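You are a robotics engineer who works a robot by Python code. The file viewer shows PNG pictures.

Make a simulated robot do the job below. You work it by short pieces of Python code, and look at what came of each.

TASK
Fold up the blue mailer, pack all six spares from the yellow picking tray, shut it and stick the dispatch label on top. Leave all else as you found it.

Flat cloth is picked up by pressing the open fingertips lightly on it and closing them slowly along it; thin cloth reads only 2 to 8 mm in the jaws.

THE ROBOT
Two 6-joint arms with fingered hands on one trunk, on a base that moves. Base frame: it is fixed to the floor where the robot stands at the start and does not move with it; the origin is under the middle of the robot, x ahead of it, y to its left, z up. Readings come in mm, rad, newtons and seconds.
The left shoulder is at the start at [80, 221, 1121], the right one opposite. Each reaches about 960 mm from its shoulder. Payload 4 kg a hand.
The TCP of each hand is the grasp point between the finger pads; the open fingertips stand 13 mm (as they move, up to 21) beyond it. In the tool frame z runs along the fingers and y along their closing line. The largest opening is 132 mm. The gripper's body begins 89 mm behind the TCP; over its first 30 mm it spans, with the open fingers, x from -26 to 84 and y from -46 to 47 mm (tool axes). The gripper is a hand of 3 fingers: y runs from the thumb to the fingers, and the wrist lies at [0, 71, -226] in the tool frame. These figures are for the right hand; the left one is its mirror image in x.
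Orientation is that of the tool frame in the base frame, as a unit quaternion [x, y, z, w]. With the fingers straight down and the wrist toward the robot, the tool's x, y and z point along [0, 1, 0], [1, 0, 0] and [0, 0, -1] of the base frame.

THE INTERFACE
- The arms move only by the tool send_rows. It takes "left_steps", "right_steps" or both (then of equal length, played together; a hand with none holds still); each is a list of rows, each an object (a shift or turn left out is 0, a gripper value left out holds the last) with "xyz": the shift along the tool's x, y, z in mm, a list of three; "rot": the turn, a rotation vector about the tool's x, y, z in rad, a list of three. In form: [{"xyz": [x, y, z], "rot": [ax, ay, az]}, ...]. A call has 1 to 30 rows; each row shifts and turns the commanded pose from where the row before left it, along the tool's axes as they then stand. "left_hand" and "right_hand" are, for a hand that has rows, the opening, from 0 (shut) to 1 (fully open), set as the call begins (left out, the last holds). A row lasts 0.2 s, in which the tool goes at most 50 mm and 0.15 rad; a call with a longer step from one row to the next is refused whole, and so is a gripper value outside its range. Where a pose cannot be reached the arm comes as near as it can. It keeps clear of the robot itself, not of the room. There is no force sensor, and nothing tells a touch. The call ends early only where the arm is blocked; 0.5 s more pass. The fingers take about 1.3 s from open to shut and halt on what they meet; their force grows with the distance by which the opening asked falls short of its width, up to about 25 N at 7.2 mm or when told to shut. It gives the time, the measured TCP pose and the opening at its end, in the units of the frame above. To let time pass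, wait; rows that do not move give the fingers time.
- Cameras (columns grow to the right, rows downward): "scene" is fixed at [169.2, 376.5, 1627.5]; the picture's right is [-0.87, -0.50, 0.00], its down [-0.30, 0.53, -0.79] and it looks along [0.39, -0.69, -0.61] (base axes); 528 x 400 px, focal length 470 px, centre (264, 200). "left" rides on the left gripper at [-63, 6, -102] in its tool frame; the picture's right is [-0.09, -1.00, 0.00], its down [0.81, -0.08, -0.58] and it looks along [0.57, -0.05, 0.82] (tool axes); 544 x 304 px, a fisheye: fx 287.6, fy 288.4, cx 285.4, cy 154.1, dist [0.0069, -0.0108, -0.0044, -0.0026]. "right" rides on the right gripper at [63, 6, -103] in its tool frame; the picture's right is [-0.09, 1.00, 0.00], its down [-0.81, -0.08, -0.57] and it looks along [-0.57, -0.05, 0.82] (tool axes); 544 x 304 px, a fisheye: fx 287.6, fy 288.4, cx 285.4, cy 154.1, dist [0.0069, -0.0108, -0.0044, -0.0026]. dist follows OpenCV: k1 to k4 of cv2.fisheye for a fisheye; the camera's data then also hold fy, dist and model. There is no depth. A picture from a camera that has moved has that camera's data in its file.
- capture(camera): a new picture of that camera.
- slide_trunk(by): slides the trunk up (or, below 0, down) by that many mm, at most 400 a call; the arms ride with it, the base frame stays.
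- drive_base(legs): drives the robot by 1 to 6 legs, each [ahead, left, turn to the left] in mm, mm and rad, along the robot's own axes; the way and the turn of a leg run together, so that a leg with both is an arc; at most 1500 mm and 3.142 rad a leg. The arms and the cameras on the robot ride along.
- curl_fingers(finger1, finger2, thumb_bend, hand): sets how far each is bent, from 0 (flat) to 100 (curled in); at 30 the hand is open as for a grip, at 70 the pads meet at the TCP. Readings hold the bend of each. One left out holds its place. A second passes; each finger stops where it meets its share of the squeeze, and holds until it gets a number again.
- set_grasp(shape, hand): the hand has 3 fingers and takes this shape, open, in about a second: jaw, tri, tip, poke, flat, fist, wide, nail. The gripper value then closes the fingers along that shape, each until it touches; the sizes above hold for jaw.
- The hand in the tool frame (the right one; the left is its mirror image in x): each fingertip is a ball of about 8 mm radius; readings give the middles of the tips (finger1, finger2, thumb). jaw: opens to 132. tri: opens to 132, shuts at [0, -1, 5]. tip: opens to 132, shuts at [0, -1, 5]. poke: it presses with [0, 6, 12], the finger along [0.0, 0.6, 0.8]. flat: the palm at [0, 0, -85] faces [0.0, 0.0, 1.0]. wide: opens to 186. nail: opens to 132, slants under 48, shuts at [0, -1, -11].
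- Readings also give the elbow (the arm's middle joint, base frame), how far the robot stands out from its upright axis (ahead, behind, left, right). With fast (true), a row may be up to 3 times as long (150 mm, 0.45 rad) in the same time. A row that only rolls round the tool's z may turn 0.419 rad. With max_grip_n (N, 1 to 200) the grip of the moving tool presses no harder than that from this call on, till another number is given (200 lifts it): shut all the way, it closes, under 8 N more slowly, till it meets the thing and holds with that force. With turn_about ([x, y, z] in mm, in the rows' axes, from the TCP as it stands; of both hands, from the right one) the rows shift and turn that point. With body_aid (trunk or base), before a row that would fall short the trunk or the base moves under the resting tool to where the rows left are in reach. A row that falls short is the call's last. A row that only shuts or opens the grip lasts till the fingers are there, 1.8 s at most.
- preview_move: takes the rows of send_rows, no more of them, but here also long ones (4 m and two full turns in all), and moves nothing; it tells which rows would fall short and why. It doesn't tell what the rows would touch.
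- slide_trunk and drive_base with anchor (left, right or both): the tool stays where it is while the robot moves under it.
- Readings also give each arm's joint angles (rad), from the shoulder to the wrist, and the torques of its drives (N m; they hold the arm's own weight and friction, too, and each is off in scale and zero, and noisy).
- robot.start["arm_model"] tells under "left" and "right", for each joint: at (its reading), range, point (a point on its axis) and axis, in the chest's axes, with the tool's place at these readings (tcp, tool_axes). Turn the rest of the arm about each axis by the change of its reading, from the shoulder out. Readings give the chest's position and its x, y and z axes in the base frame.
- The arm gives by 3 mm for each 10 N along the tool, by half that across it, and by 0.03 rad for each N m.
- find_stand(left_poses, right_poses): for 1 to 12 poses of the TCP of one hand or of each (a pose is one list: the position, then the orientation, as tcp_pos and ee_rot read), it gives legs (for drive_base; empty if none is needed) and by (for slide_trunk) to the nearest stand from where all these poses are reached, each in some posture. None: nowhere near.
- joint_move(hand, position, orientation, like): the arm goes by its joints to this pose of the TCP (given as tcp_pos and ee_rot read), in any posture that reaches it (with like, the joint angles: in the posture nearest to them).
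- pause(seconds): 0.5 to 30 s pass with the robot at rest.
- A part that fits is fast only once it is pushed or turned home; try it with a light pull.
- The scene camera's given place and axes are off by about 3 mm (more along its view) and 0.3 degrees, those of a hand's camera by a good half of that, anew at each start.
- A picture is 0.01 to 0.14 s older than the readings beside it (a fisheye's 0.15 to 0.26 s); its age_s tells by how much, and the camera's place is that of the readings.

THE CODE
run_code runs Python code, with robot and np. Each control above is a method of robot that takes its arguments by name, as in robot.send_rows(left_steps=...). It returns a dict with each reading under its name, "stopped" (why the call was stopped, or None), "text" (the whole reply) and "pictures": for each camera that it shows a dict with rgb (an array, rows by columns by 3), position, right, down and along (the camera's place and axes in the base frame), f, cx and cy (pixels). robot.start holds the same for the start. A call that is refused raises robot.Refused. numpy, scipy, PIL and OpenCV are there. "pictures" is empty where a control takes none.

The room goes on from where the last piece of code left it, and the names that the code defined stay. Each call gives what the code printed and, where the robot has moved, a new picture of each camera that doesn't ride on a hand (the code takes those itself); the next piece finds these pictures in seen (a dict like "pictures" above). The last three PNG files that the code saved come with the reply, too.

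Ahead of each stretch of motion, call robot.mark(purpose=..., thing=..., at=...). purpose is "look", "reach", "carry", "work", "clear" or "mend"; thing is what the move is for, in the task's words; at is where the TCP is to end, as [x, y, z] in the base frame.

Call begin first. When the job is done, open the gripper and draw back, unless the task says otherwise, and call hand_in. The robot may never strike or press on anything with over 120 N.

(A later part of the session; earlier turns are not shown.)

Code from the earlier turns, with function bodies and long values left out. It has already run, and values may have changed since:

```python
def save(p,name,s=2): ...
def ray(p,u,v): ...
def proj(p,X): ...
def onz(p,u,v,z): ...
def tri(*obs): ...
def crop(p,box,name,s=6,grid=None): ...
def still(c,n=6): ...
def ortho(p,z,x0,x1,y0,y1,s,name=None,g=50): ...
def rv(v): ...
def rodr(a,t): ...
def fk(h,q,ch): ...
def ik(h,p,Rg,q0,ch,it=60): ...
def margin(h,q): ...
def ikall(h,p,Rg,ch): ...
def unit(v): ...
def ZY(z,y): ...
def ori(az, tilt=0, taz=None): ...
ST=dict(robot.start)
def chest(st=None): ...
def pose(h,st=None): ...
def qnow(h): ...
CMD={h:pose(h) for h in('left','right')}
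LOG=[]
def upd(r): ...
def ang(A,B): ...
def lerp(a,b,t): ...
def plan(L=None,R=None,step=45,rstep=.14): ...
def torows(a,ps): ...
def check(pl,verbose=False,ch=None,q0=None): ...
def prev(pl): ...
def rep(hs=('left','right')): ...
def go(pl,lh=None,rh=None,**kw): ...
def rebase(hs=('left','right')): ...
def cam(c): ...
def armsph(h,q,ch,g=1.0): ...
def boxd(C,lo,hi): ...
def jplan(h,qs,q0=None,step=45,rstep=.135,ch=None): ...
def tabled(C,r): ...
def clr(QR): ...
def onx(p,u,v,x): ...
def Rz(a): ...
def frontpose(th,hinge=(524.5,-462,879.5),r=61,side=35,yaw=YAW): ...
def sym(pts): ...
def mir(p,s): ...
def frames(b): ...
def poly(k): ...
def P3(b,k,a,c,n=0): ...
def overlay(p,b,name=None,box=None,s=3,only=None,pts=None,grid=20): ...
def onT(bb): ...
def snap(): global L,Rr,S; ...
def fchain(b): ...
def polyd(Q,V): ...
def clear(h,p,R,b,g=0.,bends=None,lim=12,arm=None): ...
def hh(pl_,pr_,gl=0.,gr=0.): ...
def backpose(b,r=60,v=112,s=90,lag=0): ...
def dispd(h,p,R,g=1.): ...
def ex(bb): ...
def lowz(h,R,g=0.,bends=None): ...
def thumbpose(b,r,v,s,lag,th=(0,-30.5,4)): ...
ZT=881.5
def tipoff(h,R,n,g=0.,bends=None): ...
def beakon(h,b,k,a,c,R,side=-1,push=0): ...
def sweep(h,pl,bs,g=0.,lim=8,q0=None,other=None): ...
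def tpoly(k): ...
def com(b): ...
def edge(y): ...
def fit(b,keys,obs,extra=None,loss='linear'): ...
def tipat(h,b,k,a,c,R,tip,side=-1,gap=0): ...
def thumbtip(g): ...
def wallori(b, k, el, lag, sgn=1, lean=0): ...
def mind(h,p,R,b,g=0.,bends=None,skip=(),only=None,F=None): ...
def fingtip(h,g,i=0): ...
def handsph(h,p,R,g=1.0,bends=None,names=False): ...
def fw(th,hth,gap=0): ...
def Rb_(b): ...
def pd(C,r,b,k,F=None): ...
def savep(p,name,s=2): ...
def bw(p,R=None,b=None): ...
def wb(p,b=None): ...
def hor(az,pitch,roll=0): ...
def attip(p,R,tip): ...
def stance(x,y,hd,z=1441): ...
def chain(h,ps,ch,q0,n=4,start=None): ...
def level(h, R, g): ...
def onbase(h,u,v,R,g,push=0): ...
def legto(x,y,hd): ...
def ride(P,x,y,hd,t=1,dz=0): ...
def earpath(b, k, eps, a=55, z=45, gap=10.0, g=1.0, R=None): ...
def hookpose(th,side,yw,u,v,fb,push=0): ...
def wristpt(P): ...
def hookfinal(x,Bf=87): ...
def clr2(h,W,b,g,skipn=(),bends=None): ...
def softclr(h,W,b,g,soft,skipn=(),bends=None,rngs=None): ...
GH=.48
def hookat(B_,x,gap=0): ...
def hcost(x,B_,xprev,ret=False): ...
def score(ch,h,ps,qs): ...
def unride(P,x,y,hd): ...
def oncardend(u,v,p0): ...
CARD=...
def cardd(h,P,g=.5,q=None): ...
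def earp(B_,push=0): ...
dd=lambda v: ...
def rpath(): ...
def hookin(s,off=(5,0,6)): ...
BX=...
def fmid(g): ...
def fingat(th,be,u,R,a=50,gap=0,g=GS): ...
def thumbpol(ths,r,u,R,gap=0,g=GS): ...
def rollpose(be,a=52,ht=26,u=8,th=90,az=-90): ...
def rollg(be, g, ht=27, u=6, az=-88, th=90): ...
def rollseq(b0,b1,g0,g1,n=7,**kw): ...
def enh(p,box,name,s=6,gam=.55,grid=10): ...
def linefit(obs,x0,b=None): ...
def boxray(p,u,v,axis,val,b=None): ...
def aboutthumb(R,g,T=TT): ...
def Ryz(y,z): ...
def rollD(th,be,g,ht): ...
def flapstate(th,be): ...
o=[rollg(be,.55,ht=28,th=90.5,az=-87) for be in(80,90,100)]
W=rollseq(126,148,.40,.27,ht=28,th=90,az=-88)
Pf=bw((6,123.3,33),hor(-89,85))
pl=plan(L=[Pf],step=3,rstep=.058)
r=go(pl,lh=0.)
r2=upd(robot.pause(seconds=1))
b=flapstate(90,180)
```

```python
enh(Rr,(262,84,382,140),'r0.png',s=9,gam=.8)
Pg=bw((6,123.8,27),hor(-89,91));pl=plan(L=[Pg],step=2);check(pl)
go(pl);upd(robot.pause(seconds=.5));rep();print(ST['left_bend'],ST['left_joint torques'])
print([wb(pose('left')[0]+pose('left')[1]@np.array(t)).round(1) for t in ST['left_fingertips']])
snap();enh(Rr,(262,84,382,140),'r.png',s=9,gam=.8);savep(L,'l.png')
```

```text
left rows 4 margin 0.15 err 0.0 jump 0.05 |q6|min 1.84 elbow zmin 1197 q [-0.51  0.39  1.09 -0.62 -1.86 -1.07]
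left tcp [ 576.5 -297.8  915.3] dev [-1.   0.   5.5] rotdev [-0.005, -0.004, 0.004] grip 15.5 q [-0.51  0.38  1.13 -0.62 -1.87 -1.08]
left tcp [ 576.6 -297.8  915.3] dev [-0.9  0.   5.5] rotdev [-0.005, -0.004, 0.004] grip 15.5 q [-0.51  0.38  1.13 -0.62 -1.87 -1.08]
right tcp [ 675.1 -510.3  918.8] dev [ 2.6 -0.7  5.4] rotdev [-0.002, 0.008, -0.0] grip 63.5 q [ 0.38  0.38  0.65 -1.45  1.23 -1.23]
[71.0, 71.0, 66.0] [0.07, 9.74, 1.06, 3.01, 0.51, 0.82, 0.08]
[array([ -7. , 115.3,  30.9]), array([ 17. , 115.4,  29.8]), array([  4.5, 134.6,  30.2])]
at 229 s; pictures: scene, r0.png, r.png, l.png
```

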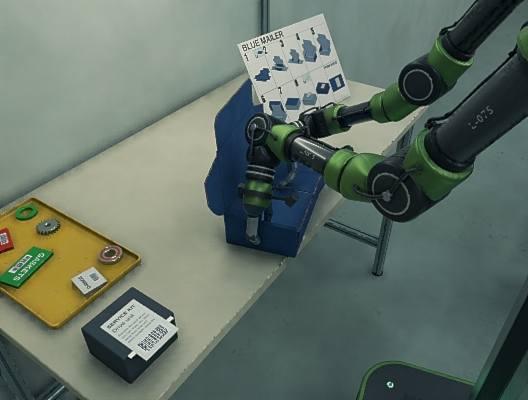

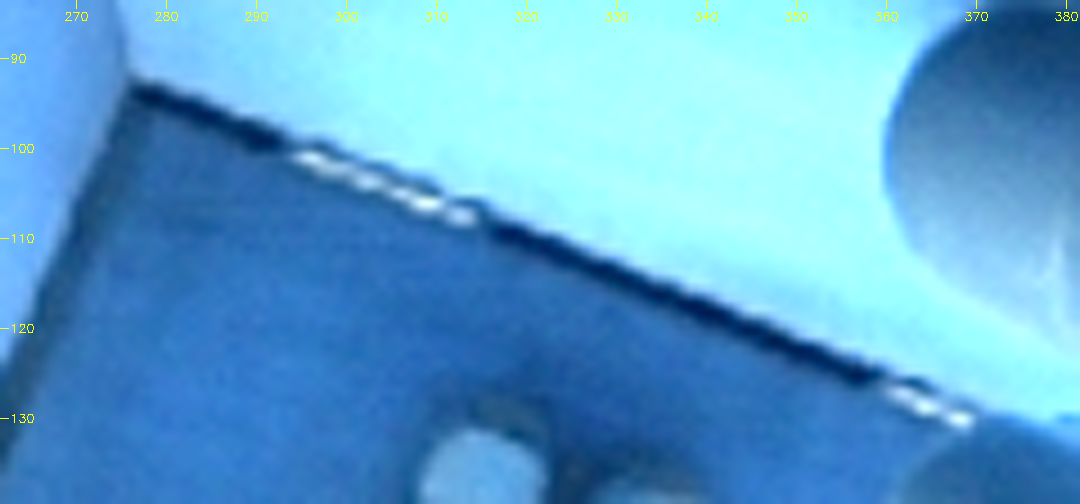

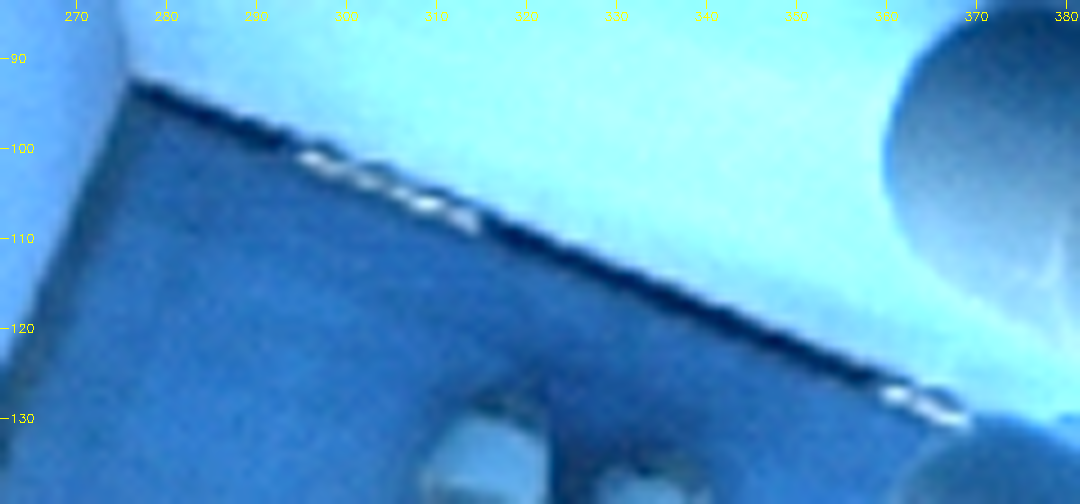

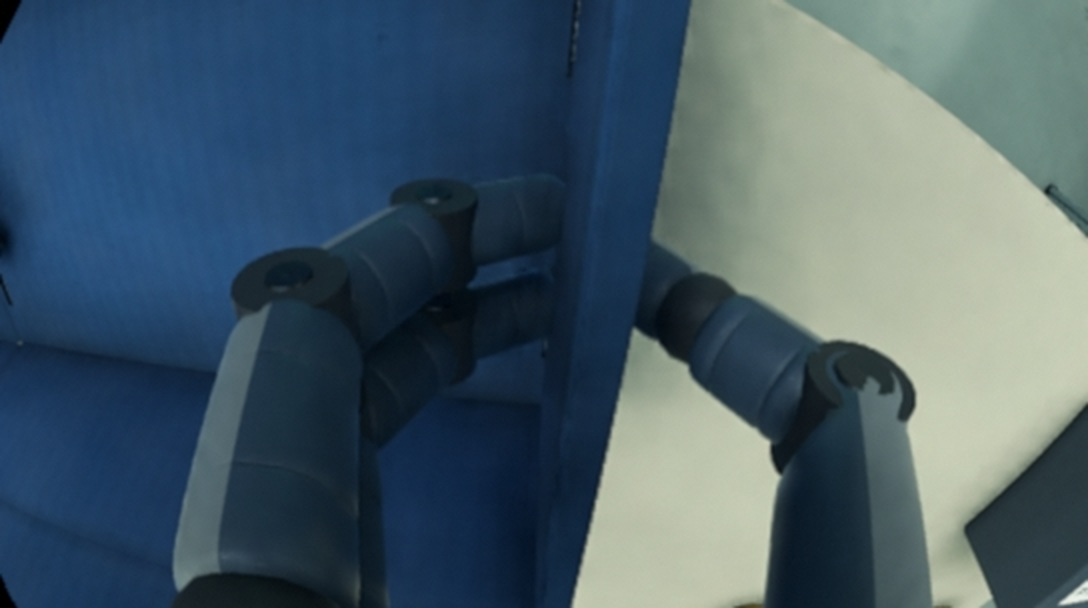

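```python
enh(L,(255,0,355,80),'l.png',s=11,gam=.8);enh(L,(245,150,335,304),'l2.png',s=6,gam=.8);enh(S,(275,215,310,245),'s.png',s=24,gam=.8,grid=5)
print(wb(L['position']))
```

```text
[-58.75 113.35 135.4 ]
at 229 s; pictures: l.png, l2.png, s.png
```

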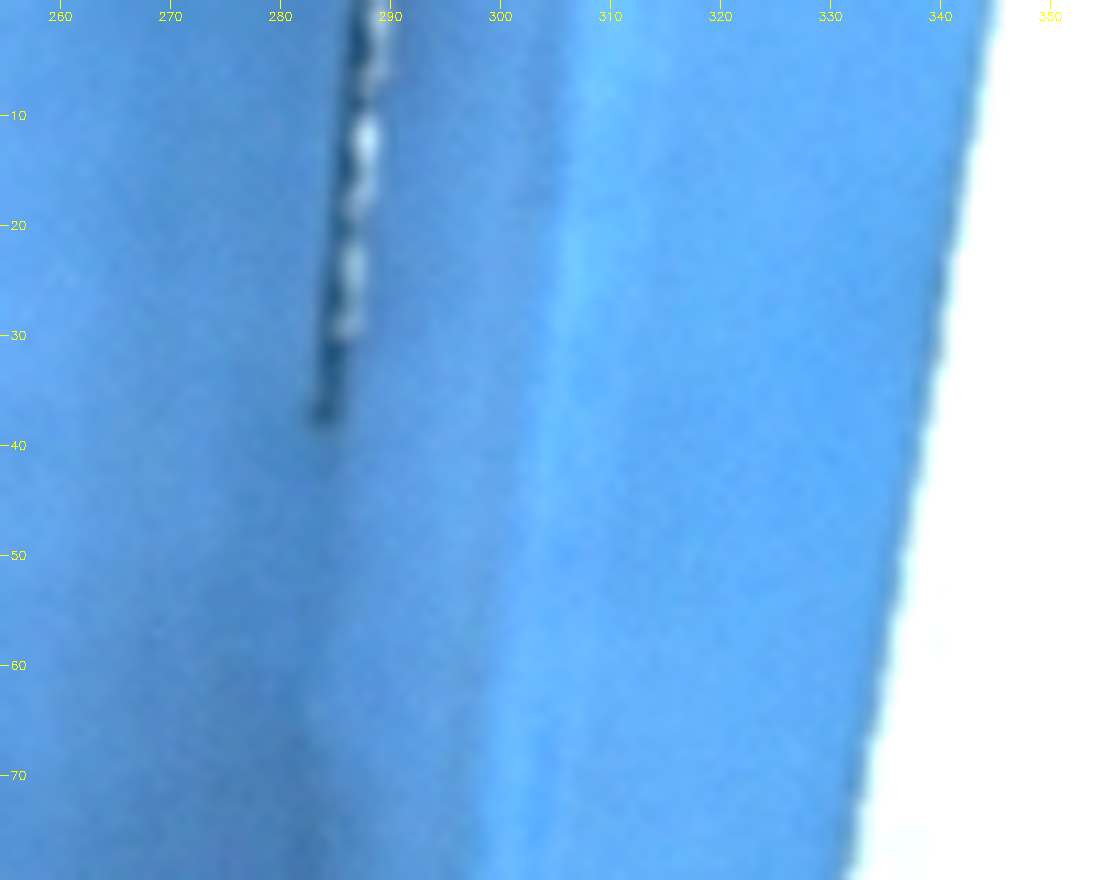

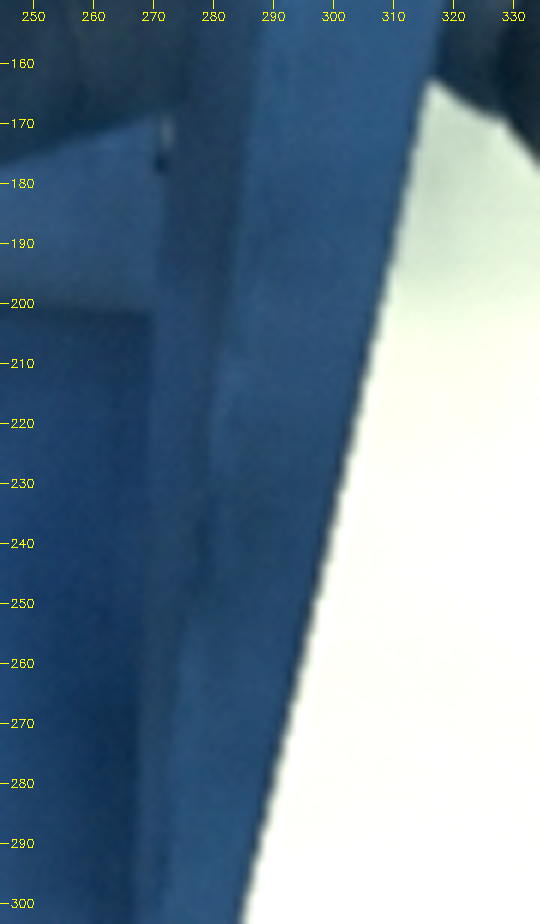

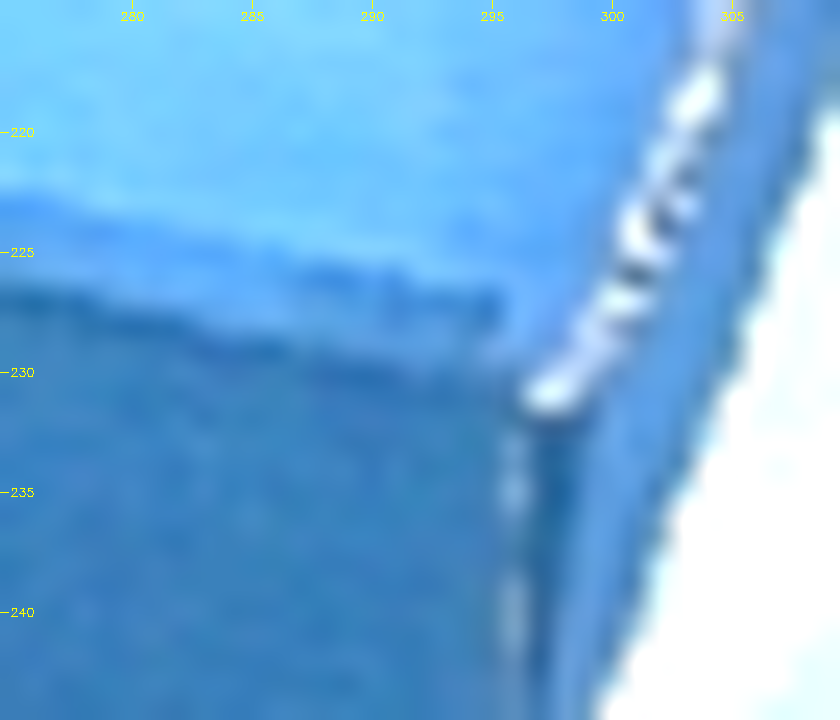

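```python
print('inner',linefit([(L,306,0),(L,299,70),(L,281.5,210),(S,280,223.4),(S,294,226.2)],[119,81]))
print('outer',linefit([(L,345,0),(L,332,75),(L,307,205),(S,280,227.3),(S,294,230.5)],[128,81]))
print('IL bottom',linefit([(L,290,0),(L,283,65),(L,270,205),(Rr,285,98),(Rr,340,119.5)],[119,4]),'slot',boxray(L,285.5,10,2,1.2),boxray(L,283,38,2,1.2))
for uv in[(285,98),(340,119.5),(285,95.3),(340,116.6)]:print(boxray(Rr,*uv,1,119))
g=Rr['rgb'].astype(float).sum(2)
for u in(265,280,345,360):
    col=g[140:205,u];i=np.argmax(col>(col.max()+col[:8].mean())/2);print(u,140+i,boxray(Rr,u,140+i-.5,1,119))
```

```text
inner (array([118.3,  84.9]), array([ 2.3, -0.5, -2.8, -0.1,  0.1]))
outer (array([125.8,  80. ]), array([ 1. ,  0.3, -1.9,  0.1, -0.1]))
IL bottom (array([118.8,   3.4]), array([ 1.2,  0.3, -2.2, -0.1,  0.1])) slot [-43.1 116.9   1.2] [-29.6 117.3   1.2]
[ 66.  119.    3.5]
[ -5.3 119.    3.2]
[ 67.2 119.    0.4]
[ -4.  119.   -0.1]
265 160 [ 62.3 119.   80.8]
280 167 [ 42.4 119.   82.4]
345 190 [-44.  119.   81.1]
360 196 [-65.8 119.   81.7]
at 229 s; pictures: none, as the robot has not moved
```

```python
go({'left':[bw((6,123.8,31),hor(-89,91))]*4},lh=.2);upd(robot.pause(seconds=.7));rep();print(ST['left_bend'],ST['left_joint torques'])
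print([wb(pose('left')[0]+pose('left')[1]@np.array(t)).round(1) for t in ST['left_fingertips']])
snap();enh(Rr,(262,84,382,140),'r.png',s=9,gam=.8);savep(L,'l.png')
```

```text
left tcp [ 577.3 -297.9  914.1] dev [-0.2 -0.1  0.3] rotdev [-0.005, -0.002, 0.004] grip 24.4 q [-0.51  0.37  1.13 -0.61 -1.87 -1.08]
left tcp [ 577.1 -297.9  913.8] dev [-0.4 -0.1  0. ] rotdev [-0.005, -0.002, 0.004] grip 25.3 q [-0.51  0.37  1.13 -0.61 -1.87 -1.08]
right tcp [ 675.4 -510.3  918.7] dev [ 2.9 -0.7  5.3] rotdev [-0.001, 0.01, -0.0] grip 64.1 q [ 0.38  0.37  0.66 -1.45  1.24 -1.22]
[67.0, 67.0, 64.0] [1.25, 14.31, 0.71, 6.43, -0.88, -0.53, -0.05]
[array([ -6.3, 108.7,  28.8]), array([ 18.5, 109. ,  28.8]), array([  5.4, 139.9,  29.5])]
at 231 s; pictures: scene, r.png, l.png
```

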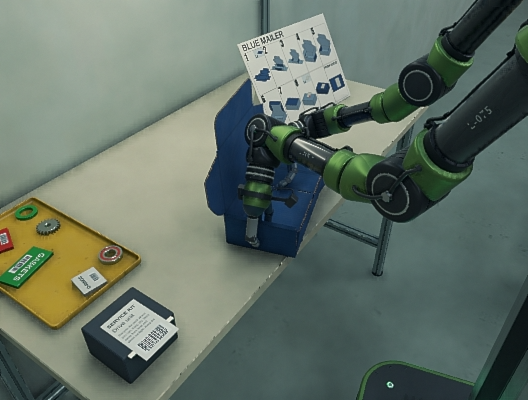

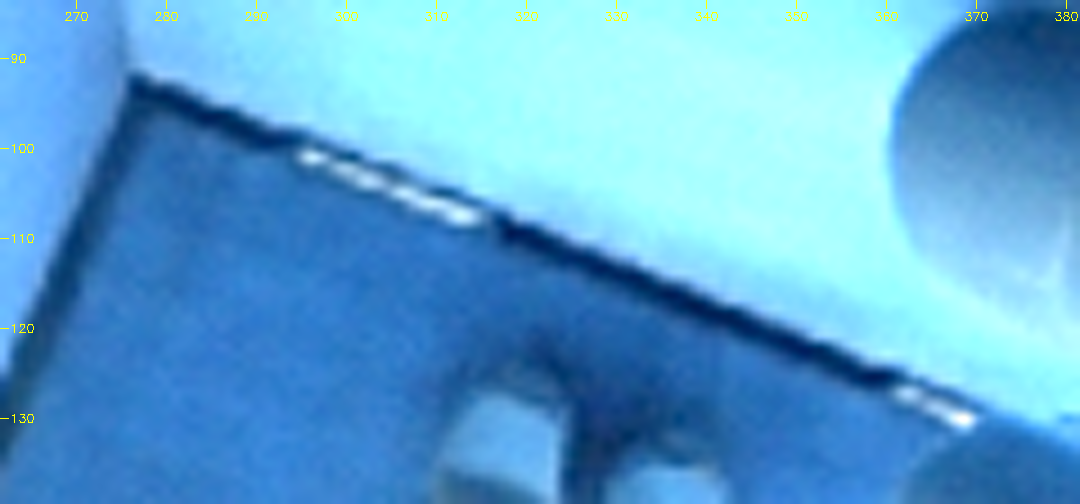

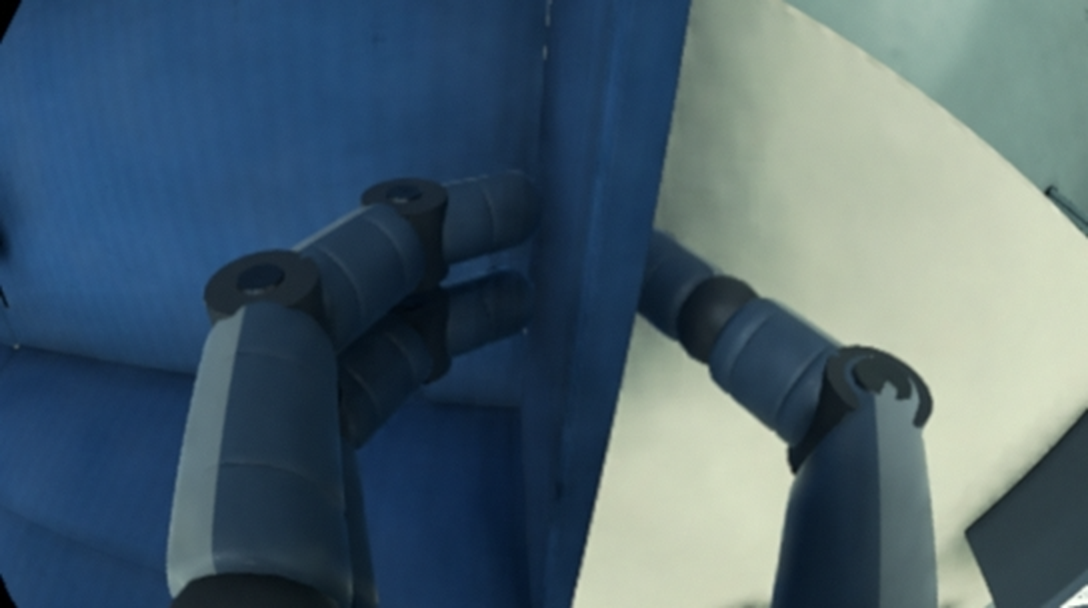

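```python
bl_=dict(BX,B=86,F=86,OL=90,SL=80,IL=100,FL=90,BL=90,lid=0)
PLh=bw((6,123.8,33),hor(-89,76))
def presspose(h,u,v,z,R):
    # lowest point of the hand above the line (any u, v) touches height z; tips a little beyond the line
    C,r,N=handsph(h,np.zeros(3),R,0.,None,True);m=[i for i,n in enumerate(N) if 'tip' in n];i=m[int(np.argmin(C[m,2]))]
    return np.array([u,v,z+8])-C[i],R,N[i]
res=[]
for u in(-60,-50,55):
  for az in(30,45,60,75,90):
    for pit in(25,35,45,55):
      for roll in(-180,-150,-120,-90,-60):
        R=hor(az,pit,roll);p,R,n=presspose('right',u,122,83,R);W=bw(p,R)
        c=clr2('right',W,bl_,0.);m=min(v for k,v in c.items() if k not in('SL','IL','OL','FL','BL'));m2=min(c[k] for k in('SL','IL','OL'));d=hh(PLh,W,0.08,0.)[0]
        if m<6 or d<12 or m2<-2.5:continue
        q,e=ik('right',*W,np.array([-.1,0,1.5,-1,.8,-1.2]),chest(),it=40)
        if e<1:res.append((round(min(margin('right',q),abs(q[4])),2),u,az,pit,roll,n,round(m),d,q.round(2).tolist()))
for r in sorted(res,key=lambda r:-min(r[0]*50,r[7],r[6]*2))[:20]:print(r)
```

```text
at 231 s; pictures: none, as the robot has not moved
```

```python
for u,az,pit,roll in[(-55,45,35,-180),(-55,45,35,-120),(-55,60,45,-90),(-55,30,35,-90),(55,75,35,-180),(55,75,35,0),(-55,45,35,0),(-55,45,35,90),(-55,45,35,120),(-55,45,35,150)]:
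    R=hor(az,pit,roll);p,R,n=presspose('right',u,122,83,R);W=bw(p,R);c=clr2('right',W,bl_,0.)
    print(u,az,pit,roll,R[:,1].round(2),n,{k:round(v) for k,v in c.items() if v<10},hh(PLh,W,.08,0.),[q.round(2).tolist() for q in ikall('right',*W,chest())])
```

```text
-55 45 35 -180 [-0.41 -0.41 -0.82] f1tip {'F': -3, 'FL': -2, 'OL': -2, 'SL': -1, 'IL': -1} (-9, 'cam', 'thm') [[-0.44, -0.31, 1.64, 2.27, -0.5, 0.85], [-0.44, -0.31, 1.64, -0.88, 0.5, -2.29]]
-55 45 35 -120 [-0.82  0.41 -0.41] f1tip {'F': 7, 'FL': 5, 'OL': 3, 'SL': 1, 'IL': 1} (0, 'cam', 'f2d') [[-0.68, -0.31, 1.75, -1.43, -0.45, -0.83], [-0.68, -0.31, 1.75, 1.71, 0.45, 2.31]]
-55 60 45 -90 [-0.87  0.5  -0.  ] f1tip {'FL': 5, 'OL': 3, 'SL': 1, 'IL': 1} (-9, 'cam', 'f2m') [[-0.57, -0.22, 1.85, -0.46, -0.71, -1.59], [-0.57, -0.22, 1.85, 2.68, 0.71, 1.56]]
-55 30 35 -90 [-0.5   0.87  0.  ] f1tip {'FL': 5, 'OL': 3, 'SL': 1, 'IL': 1} (-12, 'cam', 'f2m') [[-0.86, -0.22, 1.76, -1.08, -1.14, -0.62], [-0.86, -0.22, 1.76, 2.06, 1.14, 2.52]]
55 75 35 -180 [-0.15 -0.55 -0.82] f1tip {'BL': 4, 'lid': -10, 'OL': 2, 'SL': -2, 'IL': -2} (-15, 'f2p', 'f2m') [[-0.11, 0.21, 1.09, 1.75, -1.27, 1.26], [-0.11, 0.21, 1.09, -1.39, 1.27, -1.89]]
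55 75 35 0 [0.15 0.55 0.82] thtip {'BL': 5, 'OL': 3, 'SL': 0, 'IL': 0} (-2, 'body', 'f1m') [[-0.26, 0.26, 1.36, 0.23, -1.5, -1.08]]
-55 45 35 0 [0.41 0.41 0.82] thtip {'F': -1, 'FL': 5, 'OL': 3, 'SL': -1, 'IL': -1} (-9, 'cam', 'f1m') [[-0.5, -0.15, 1.85, 0.08, -1.45, -0.32]]
-55 45 35 90 [ 0.71 -0.71  0.  ] f2tip {'FL': 5, 'OL': 3, 'SL': 1, 'IL': 1} (3, 'cam', 'f1tip') [[-0.26, -0.15, 1.7, 1.11, -1.37, 0.5], [-0.26, -0.15, 1.7, -2.03, 1.37, -2.64]]
-55 45 35 120 [ 0.41 -0.82 -0.41] f2tip {'FL': 5, 'OL': 3, 'SL': 1, 'IL': 1} (-7, 'cam', 'thm') [[-0.23, -0.19, 1.65, 1.42, -1.18, 0.72], [-0.23, -0.19, 1.65, -1.72, 1.18, -2.42]]
-55 45 35 150 [ 0.   -0.7  -0.71] f2tip {'F': 4, 'FL': 5, 'OL': 3, 'SL': 0, 'IL': 0} (-7, 'cam', 'thm') [[-0.26, -0.24, 1.62, 1.74, -0.9, 0.89], [-0.26, -0.24, 1.62, -1.4, 0.9, -2.25]]
at 231 s; pictures: none, as the robot has not moved
```

```python
def Ry_(d): return rv(np.array([0,np.radians(d),0]))
res=[]
for lp,lt in[(74,15),(74,25),(70,25),(78,30)]:
  PL=bw((6,123.8,33),Ry_(-lt)@hor(-89,lp));ql,e=ik('left',*PL,qnow('left'),chest());print(lp,lt,ql,round(e),[x for x in clear('left',*PL,bl_,.08,lim=8) if 'tip' not in x])
  for u in(48,56):
    for az in(60,70,80):
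      for pit in(25,35,45):
        for roll in(-20,0,20,180):
            p,R,n=presspose('right',u,122,83,hor(az,pit,roll));W=bw(p,R)
            c=clr2('right',W,bl_,0.);m=min(v for k,v in c.items() if k not in('SL','IL','OL','FL','BL'));d=hh(PL,W,0.08,0.)[0]
            if m<5 or d<8:continue
            q,e=ik('right',*W,np.array([-0.26,0.26,1.36,0.23,-1.5,-1.08] if roll<100 else [-0.11,0.21,1.09,-1.39,1.27,-1.89]),chest(),it=40)
            if e<1:res.append((round(margin('right',q),2),lp,lt,u,az,pit,roll,n,round(m),d,q.round(2).tolist()))
for r in sorted(res,key=lambda r:-min(r[0]*80,r[9],r[8]*2))[:14]:print(r)
print([r for r in res if r[6]==180][:5])
```

```text
74 15 [-0.45  0.12  1.49 -0.48 -1.59 -1.03] 0 []
74 25 [-0.49  0.03  1.56 -0.58 -1.46 -0.9 ] 0 ['SL:f1p 5o']
70 25 [-0.46  0.01  1.58 -0.51 -1.4  -0.94] 0 ['SL:f1p 3o']
78 30 [-0.55  0.02  1.54 -0.69 -1.46 -0.79] 0 ['F:cam 2o', 'FL:cam 3o', 'SL:cam 6o']
(np.float64(0.66), 74, 25, 56, 70, 25, 0, 'thtip', 12, 24, [-0.22, 0.19, 1.37, 0.38, -1.35, -1.08])
(np.float64(0.52), 74, 25, 56, 70, 35, 0, 'thtip', 12, 26, [-0.28, 0.23, 1.4, 0.22, -1.49, -0.98])
(np.float64(0.66), 70, 25, 56, 70, 25, 0, 'thtip', 12, 24, [-0.22, 0.19, 1.37, 0.38, -1.35, -1.08])
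(np.float64(0.52), 70, 25, 56, 70, 35, 0, 'thtip', 12, 27, [-0.28, 0.23, 1.4, 0.22, -1.49, -0.98])
(np.float64(0.66), 78, 30, 56, 70, 25, 0, 'thtip', 12, 25, [-0.22, 0.19, 1.37, 0.38, -1.35, -1.08])
(np.float64(0.52), 78, 30, 56, 70, 35, 0, 'thtip', 12, 23, [-0.28, 0.23, 1.4, 0.22, -1.49, -0.98])
(np.float64(0.9), 74, 25, 48, 60, 25, -20, 'f1tip', 11, 28, [-0.28, 0.08, 1.51, 0.18, -1.11, -1.06])
(np.float64(0.9), 70, 25, 48, 60, 25, -20, 'f1tip', 11, 29, [-0.28, 0.08, 1.51, 0.18, -1.11, -1.06])
(np.float64(0.37), 70, 25, 48, 70, 45, 0, 'thtip', 19, 22, [-0.34, 0.27, 1.42, 0.07, -1.63, -0.91])
(np.float64(0.38), 70, 25, 56, 70, 45, 0, 'thtip', 11, 29, [-0.34, 0.29, 1.39, 0.07, -1.62, -0.92])
(np.float64(0.9), 78, 30, 48, 60, 25, -20, 'f1tip', 11, 25, [-0.28, 0.08, 1.51, 0.18, -1.11, -1.06])
(np.float64(0.38), 74, 25, 56, 70, 45, 0, 'thtip', 11, 21, [-0.34, 0.29, 1.39, 0.07, -1.62, -0.92])
(np.float64(0.51), 78, 30, 48, 70, 35, 0, 'thtip', 20, 21, [-0.28, 0.21, 1.43, 0.22, -1.5, -0.98])
(np.float64(0.86), 74, 25, 48, 70, 25, -20, 'f1tip', 10, 31, [-0.23, 0.14, 1.43, 0.29, -1.14, -1.3])
[]
at 231 s; pictures: none, as the robot has not moved
```

```python
PL=bw((6,123.8,33),Ry_(-20)@hor(-89,74))
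pp,Rp,n=presspose('right',54,121.5,83,hor(70,33));PP=bw(pp,Rp);PP0=bw(pp+[-8,-22,22],Rp)
qP=ik('right',*PP0,np.array([-0.28,0.23,1.4,0.22,-1.49,-0.98]),chest())[0]
Pout=hookin(124,(5,0,6));qO=ik('right',*Pout,np.array([0.58,0.46,0.67,-1.52,1.32,-1.12]),chest())[0]
Pout2=(bw((35,-245,105)),Pout[1]);qO2=ik('right',*Pout2,qO,chest())[0];print(qO,qO2,qP)
def jcheck(h,Q,b,g,other=None,verbose=True):
    m=1e9;ch=chest();L_=0;pv=None
    for q in Q:
        p,R=fk(h,q,ch)[:2];C,r=armsph(h,q,ch,g);F=frames(b);d={k:pd(C,r,b,k,F).min() for k in F};k=min(d,key=d.get);cd=(np.linalg.norm(C[:,None]-CARD,axis=2)-r[:,None]).min()
        tb=np.where(C[:,0]>edge(C[:,1])-r,C[:,2]-r-ZT,999).min();o=999
        if other is not None:
            C2,r2=other;o=(np.linalg.norm(C[:,None]-C2,axis=2)-r[:,None]-r2).min()
        m=min(m,d[k],cd,tb,o);L_+=0 if pv is None else np.linalg.norm(p-pv);pv=p
        if verbose:print(wb(p).round(),q.round(2),k,round(d[k]),'card',round(cd),'tab',round(tb),'oth',round(o))
    return m,L_
qL=ik('left',*PL,qnow('left'),chest())[0];OL_=armsph('left',qL,chest(),.1)
from scipy.interpolate import CubicSpline
best=[]
for q1 in(.1,.3):
 for q2 in(-.5,-.3,-.1):
  for q4 in(1.6,1.85,2.1):
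    for q5 in(-1.2,-.6):
        qm=np.array([q1,q2,q4,q5,0,-1.1]);f=CubicSpline([0,.5,1],[qO2,qm,qP],bc_type='natural');Q=[f(t) for t in np.linspace(0,.92,14)]
        m,L_=jcheck('right',Q,bl_,.2,OL_,False);best.append((round(m),round(L_),qm.tolist()))
print(sorted(best,key=lambda b:-min(b[0],30)+b[1]*.01)[:8])
```

```text
[ 0.58  0.44  0.68 -1.51  1.29 -1.12] [ 0.67  0.33  0.95 -1.58  1.37 -0.96] [-0.22  0.18  1.52  0.25 -1.55 -1.02]
[(20, 501, [0.1, -0.5, 2.1, -0.6, 0.0, -1.1]), (17, 491, [0.1, -0.5, 2.1, -1.2, 0.0, -1.1]), (15, 501, [0.3, -0.5, 2.1, -0.6, 0.0, -1.1]), (10, 486, [0.3, -0.5, 2.1, -1.2, 0.0, -1.1]), (4, 403, [0.1, -0.5, 1.85, -0.6, 0.0, -1.1]), (3, 395, [0.3, -0.5, 1.85, -0.6, 0.0, -1.1]), (-2, 388, [0.1, -0.3, 1.85, -1.2, 0.0, -1.1]), (-5, 409, [0.1, -0.3, 1.85, -0.6, 0.0, -1.1])]
at 231 s; pictures: none, as the robot has not moved
```

```python
qm=np.array([0.15,-0.5,2.15,-0.7,0,-1.1])
pl1=plan(R=[hookin(4,(4,0,6)),hookin(45),hookin(85),Pout,Pout2],step=[14,42,42,42,42])
sv=CMD['right'];CMD['right']=Pout2;rows2,Q2=jplan('right',[qm,qP],q0=qO2);CMD['right']=sv
jcheck('right',Q2,bl_,.1,OL_);print(len(pl1['right']),len(rows2))
sweep('right',pl1['right'],dict(bl_,B=85),GH,lim=6);print(max(ang(a[1],b[1]) for a,b in zip(rows2,rows2[1:])))
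```

```text
[  46. -211.  114.] [ 0.61  0.19  1.14 -1.48  1.22 -0.98] DR 36 card 124 tab 88 oth 277
[  46. -180.  134.] [ 0.54  0.06  1.33 -1.38  1.07 -1.01] DR 21 card 154 tab 104 oth 248
[  38. -153.  164.] [ 0.48 -0.08  1.52 -1.27  0.9  -1.03] DR 33 card 196 tab 128 oth 223
[  24. -133.  200.] [ 0.41 -0.21  1.7  -1.16  0.73 -1.05] DR 51 card 241 tab 154 oth 189
[   7. -121.  236.] [ 0.34 -0.32  1.85 -1.05  0.56 -1.07] lid 71 card 282 tab 178 oth 164
[  -7. -116.  265.] [ 0.28 -0.4   1.98 -0.95  0.39 -1.08] T 88 card 316 tab 201 oth 153
[ -17. -115.  285.] [ 0.22 -0.46  2.07 -0.84  0.23 -1.09] T 99 card 341 tab 215 oth 150
[ -22. -116.  292.] [ 0.17 -0.49  2.13 -0.75  0.08 -1.1 ] T 105 card 356 tab 219 oth 151
[ -21. -116.  290.] [ 0.13 -0.5   2.16 -0.66 -0.06 -1.1 ] T 104 card 355 tab 217 oth 151
[ -16. -114.  279.] [ 0.09 -0.49  2.16 -0.58 -0.2  -1.1 ] T 98 card 347 tab 209 oth 147
[  -9. -110.  263.] [ 0.06 -0.47  2.15 -0.5  -0.32 -1.1 ] T 90 card 336 tab 197 oth 141
[   0. -103.  243.] [ 0.03 -0.43  2.12 -0.42 -0.45 -1.1 ] lid 79 card 325 tab 184 oth 133
[  9. -93. 222.] [-0.   -0.39  2.09 -0.35 -0.56 -1.09] lid 69 card 316 tab 172 oth 126
[ 19. -80. 200.] [-0.03 -0.34  2.04 -0.28 -0.68 -1.09] lid 58 card 311 tab 159 oth 118
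[ 28. -63. 178.] [-0.06 -0.28  1.99 -0.21 -0.79 -1.08] lid 49 card 310 tab 148 oth 111
[ 36. -44. 158.] [-0.08 -0.22  1.93 -0.14 -0.9  -1.07] lid 40 card 314 tab 138 oth 104
[ 42. -23. 141.] [-0.11 -0.16  1.87 -0.07 -1.01 -1.06] lid 32 card 323 tab 119 oth 97
[ 47.   0. 127.] [-0.13 -0.09  1.8  -0.   -1.13 -1.06] lid 25 card 337 tab 104 oth 78
[ 50.  24. 118.] [-0.15 -0.03  1.73  0.06 -1.23 -1.05] lid 20 card 344 tab 94 oth 58
[ 51.  50. 112.] [-0.18  0.04  1.66  0.13 -1.34 -1.04] lid 18 card 356 tab 88 oth 42
[ 49.  74. 112.] [-0.2   0.11  1.59  0.19 -1.44 -1.03] lid 18 card 370 tab 87 oth 33
[ 46.  98. 116.] [-0.22  0.18  1.52  0.25 -1.55 -1.02] lid 21 card 383 tab 91 oth 24
7 22
0 [ 676. -511.  921.] m0.61  ['base:f1tip -0i', 'B:thtip 0o', 'BR:thp -2o', 'lid:thm 6o', 'DR:thp -3o', 'OR:f1m 3i', 'table:f1tip 2'] 
1 [ 679. -513.  928.] m0.67  ['B:thtip 3o', 'BR:thm 4o', 'DR:thp -5o'] 
2 [ 690. -550.  939.] m0.70  ['BR:thtip 5o'] 
3 [ 699. -585.  950.] m0.71  [] 
4 [ 709. -621.  960.] m0.65  [] 
5 [ 694. -637.  974.] m0.68  [] 
6 [ 679. -654.  988.] m0.63  [] 
0.13764354627181785
at 231 s; pictures: none, as the robot has not moved
```

```python
robot.mark(purpose='work',thing='left inner wall of the blue mailer',at=PL[0].round().tolist())
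go(plan(L=[PL],rstep=.1));go({'left':[PL]*4},lh=0.,max_grip_n=15);upd(robot.pause(seconds=.8));print(ST['left_bend'],ST['left_grip_width'])
print([wb(pose('left')[0]+pose('left')[1]@np.array(t)).round(1) for t in ST['left_fingertips']])
robot.mark(purpose='reach',thing='top of the left side wall',at=PP0[0].round().tolist())
go(pl1);rep(['left'])
snap();overlay(S,bl_,'s.png',box=(150,60,370,300),s=4);overlay(L,bl_,'l.png',s=2);overlay(Rr,bl_,'r.png',s=2)
```

```text
left tcp [ 576.6 -298.4  915.9] dev [-0.9 -0.6  0.1] rotdev [-0.003, 0.006, -0.002] grip 23.8 q [-0.47  0.07  1.54 -0.53 -1.53 -0.97]
left tcp [ 575.4 -296.5  915.1] dev [-2.1  1.3 -0.7] rotdev [-0.001, 0.006, -0.002] grip 12.5 q [-0.47  0.06  1.54 -0.53 -1.53 -0.97]
[68.0, 68.0, 68.0] 12.5
[array([ -7. , 112.1,  28.3]), array([ 15.5, 112.2,  36.3]), array([  5.3, 133.8,  28.5])]
right tcp [ 680.8 -653.9  988.5] dev [ 1.9 -0.3  0.7] rotdev [-0.0, 0.002, 0.002] grip 63.4 q [ 0.68  0.32  0.97 -1.58  1.38 -0.95]
left tcp [ 576.1 -298.6  915.8] dev [-1.4 -0.8  0. ] rotdev [-0.003, 0.002, -0.002] grip 11.1 q [-0.47  0.07  1.54 -0.53 -1.53 -0.97]
at 237 s; pictures: scene, s.png, l.png, r.png
```

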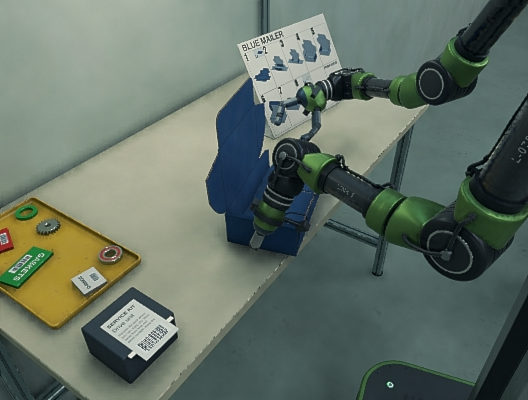

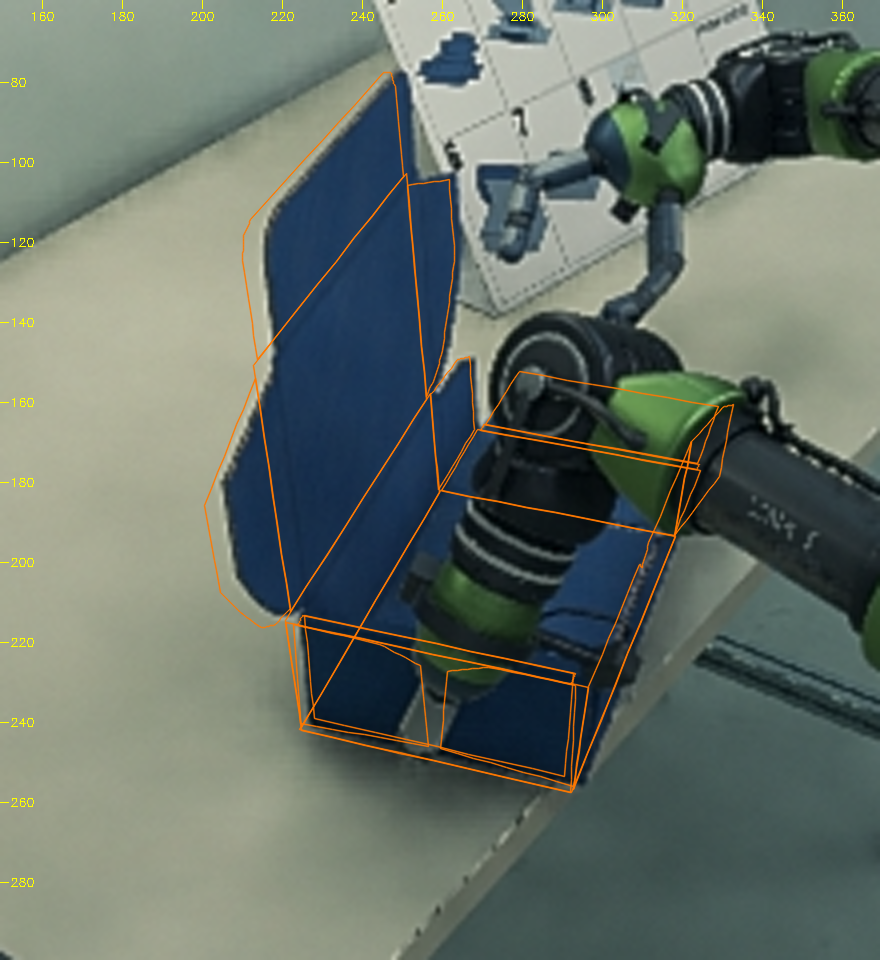

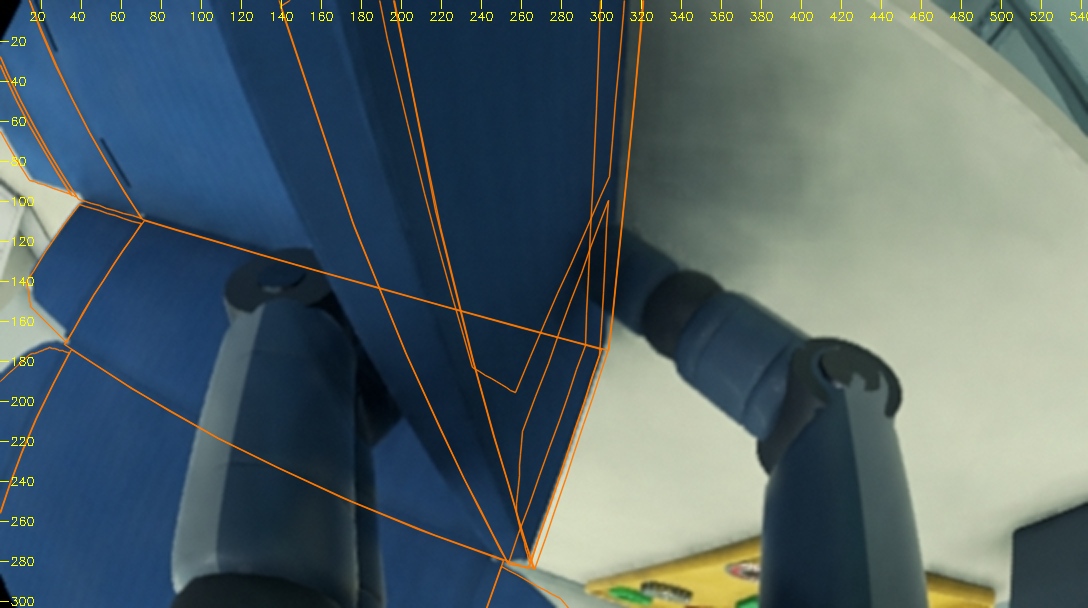

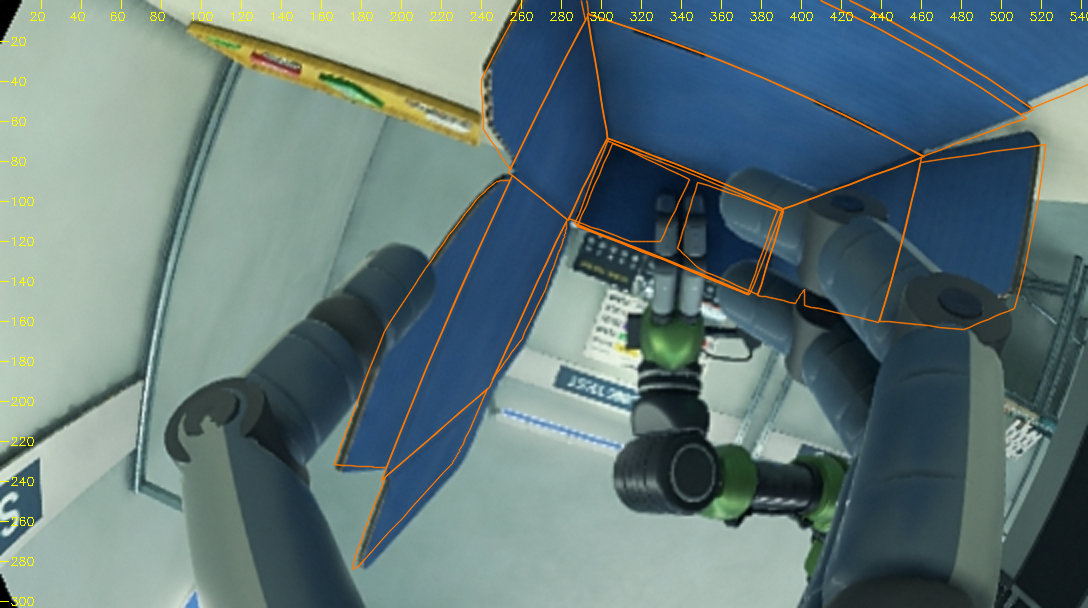

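```python
rows2,Q2=jplan('right',[qm,ik('right',*bw(pp+[-10,-28,24],Rp),qP,chest())[0]])
go({'right':rows2},rh=0.);rep(['left']);print(ST['right_bend'])
snap();overlay(S,bl_,'s.png',box=(190,150,340,280),s=7,grid=10);overlay(L,bl_,'l.png',s=2);overlay(Rr,bl_,'r.png',s=2)
```

```text
right tcp [ 598.6 -537.2 1173.5] dev [ -21.9 -215.9  173.1] rotdev [-0.523, -1.629, 0.054] grip 0.1 q [ 0.15 -0.5   2.15 -0.55 -0.   -1.25]
left tcp [ 575.7 -298.2  915.9] dev [-1.8 -0.4  0.1] rotdev [-0.003, 0.002, -0.002] grip 11.1 q [-0.47  0.07  1.54 -0.53 -1.53 -0.97]
[71.0, 70.0, 69.0]
at 240 s; pictures: scene, s.png, l.png, r.png
```

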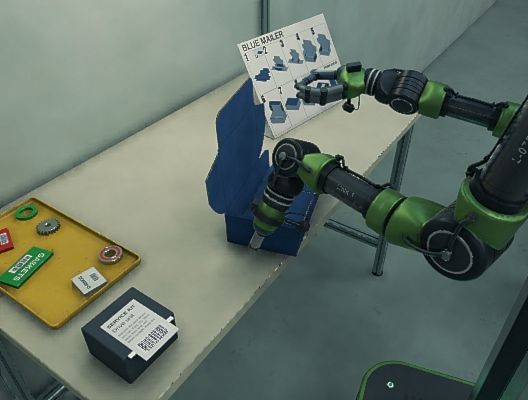

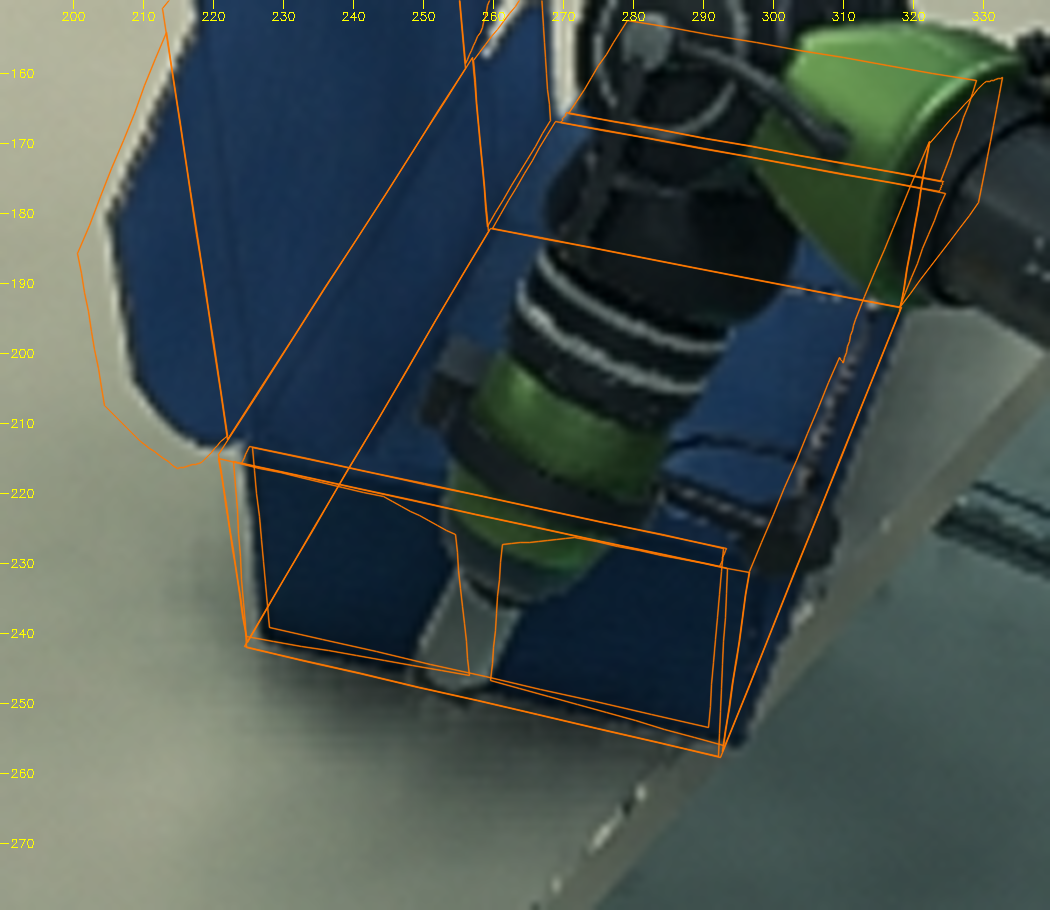

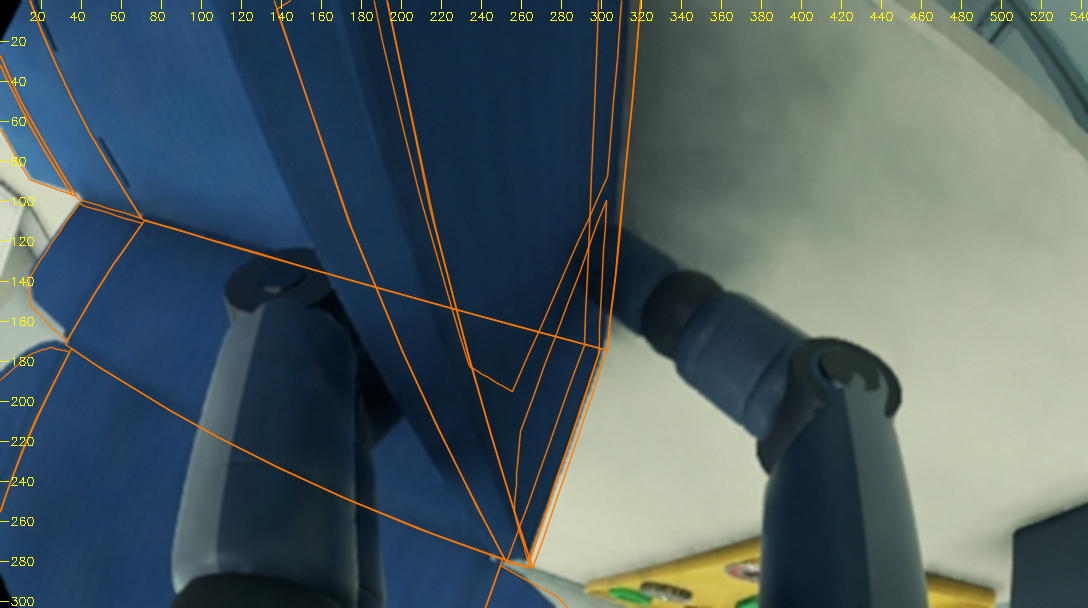

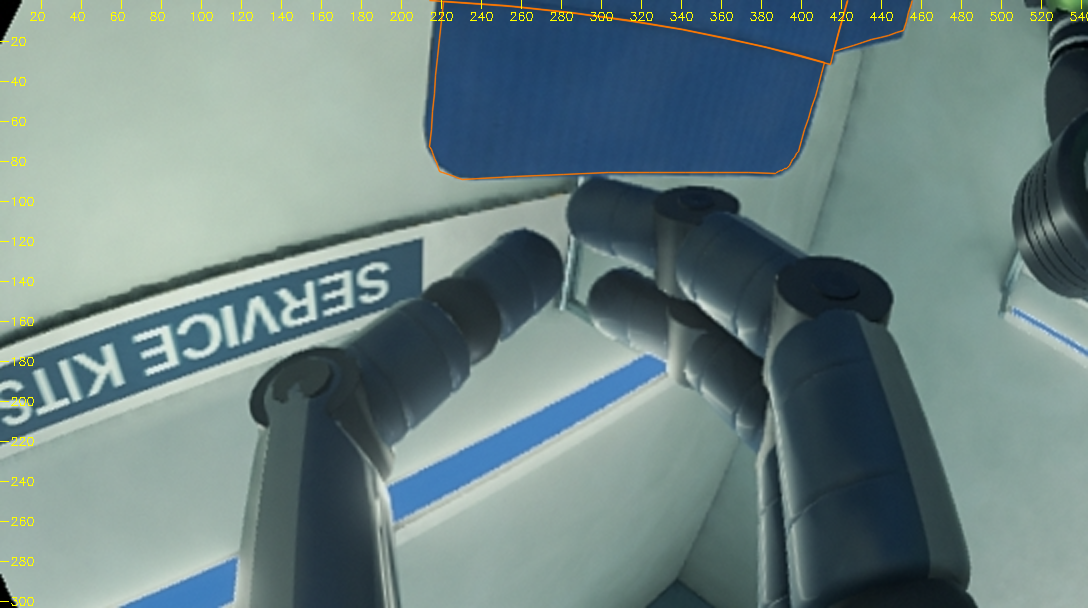

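```python
print(LOG[-1].get('stopped'));rebase(['right'])
def lineres(b,p,k,a0,c0,a1,c1,uv,n=0):
    X=np.array([P3(b,k,a0+(a1-a0)*t,c0+(c1-c0)*t,n) for t in np.linspace(0,1,60)]);X=X[(X-p['position'])@p['along']>5];q=proj(p,X);i=min(max(np.linalg.norm(q-uv,axis=1).argmin(),1),len(q)-2);t=unit(q[i+1]-q[i-1]);return (t[0]*(uv[1]-q[i,1])-t[1]*(uv[0]-q[i,0]))*(.6 if p.get('model')=='fisheye' else 1)
LN=[(L,'OL',0,-81,0,81,(311,20),-1.2),(L,'OL',0,-81,0,81,(305,150),-1.2),(L,'OL',80,-81,80,81,(176,10),-1.2),(L,'OL',80,-81,80,81,(232,190),-1.2)]
b3=fit(bl_,['x','y','z','yaw','roll','B','lid'],[(S,'OL',0,-81.5,227.5,240.5),(S,'OL',0,81.5,295.5,256),(S,'DL',73,-122,204.5,180),(S,'OL',80,-81.5,224.3,214),(L,'OR',0,81.5,70,109),(L,'BR',79,2.5,40,100),(L,'BR',0,78,34,171),(L,'OL',80,-81.5,265,279),(Rr,'T',68,106,220,86),(Rr,'T',68,-106,395,83)],extra=lambda b:[lineres(b,*x) for x in LN]+[(P3(b,'base',0,-127)[2]-882.8)*2])
print([round(lineres(b3,*x),1) for x in LN],wb(P3(b3,'SL',7.5,-54)),wb(P3(b3,'OL',0,0)))
overlay(L,b3,'l.png',s=2)
qT=ik('right',*bw(pp+[-14,-30,28],Rp),qP,chest())[0];q0=qnow('right')
jcheck('right',[q0+(qT-q0)*t for t in np.linspace(0,1,12)],b3,0.,OL_)
```

```text
None
{'x': 592.3, 'y': -421.5, 'z': 886.7, 'yaw': 14.5, 'roll': -1.2, 'B': 84.1, 'lid': -12.2} res [  3.2   1.8  16.8   4.    3.8   6.2   5.2   6.3  94.2 107.8]
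[np.float64(-2.8), np.float64(-3.8), np.float64(-1.3), np.float64(-2.7)] [ 43.52 123.61  82.75] [-10.7  126.44   1.31]
[ -22. -114.  292.] [ 0.15 -0.5   2.15 -0.55 -0.   -1.25] FR 138 card 363 tab 219 oth 154
[   0. -117.  269.] [ 0.12 -0.44  2.1  -0.48 -0.14 -1.23] FR 115 card 335 tab 199 oth 155
[  20. -114.  244.] [ 0.08 -0.38  2.04 -0.41 -0.29 -1.21] FR 95 card 313 tab 179 oth 155
[  38. -107.  219.] [ 0.05 -0.32  1.99 -0.33 -0.43 -1.19] F 77 card 297 tab 163 oth 152
[ 52. -94. 195.] [ 0.02 -0.26  1.93 -0.26 -0.57 -1.17] lid 60 card 289 tab 149 oth 148
[ 63. -76. 173.] [-0.01 -0.2   1.88 -0.18 -0.72 -1.15] lid 40 card 289 tab 138 oth 142
[ 70. -54. 153.] [-0.04 -0.14  1.83 -0.11 -0.86 -1.13] lid 25 card 298 tab 132 oth 129
[ 72. -29. 137.] [-0.08 -0.08  1.77 -0.04 -1.   -1.11] lid 15 card 312 tab 122 oth 115
[ 70.  -0. 125.] [-0.11 -0.02  1.72  0.04 -1.14 -1.09] lid 11 card 324 tab 109 oth 93
[ 64.  30. 119.] [-0.14  0.04  1.67  0.11 -1.29 -1.07] lid 12 card 340 tab 102 oth 66
[ 54.  60. 117.] [-0.17  0.1   1.61  0.18 -1.43 -1.05] lid 19 card 360 tab 101 oth 40
[ 40.  90. 122.] [-0.2   0.16  1.56  0.26 -1.57 -1.04] lid 32 card 382 tab 105 oth 22
at 240 s; pictures: l.png
```

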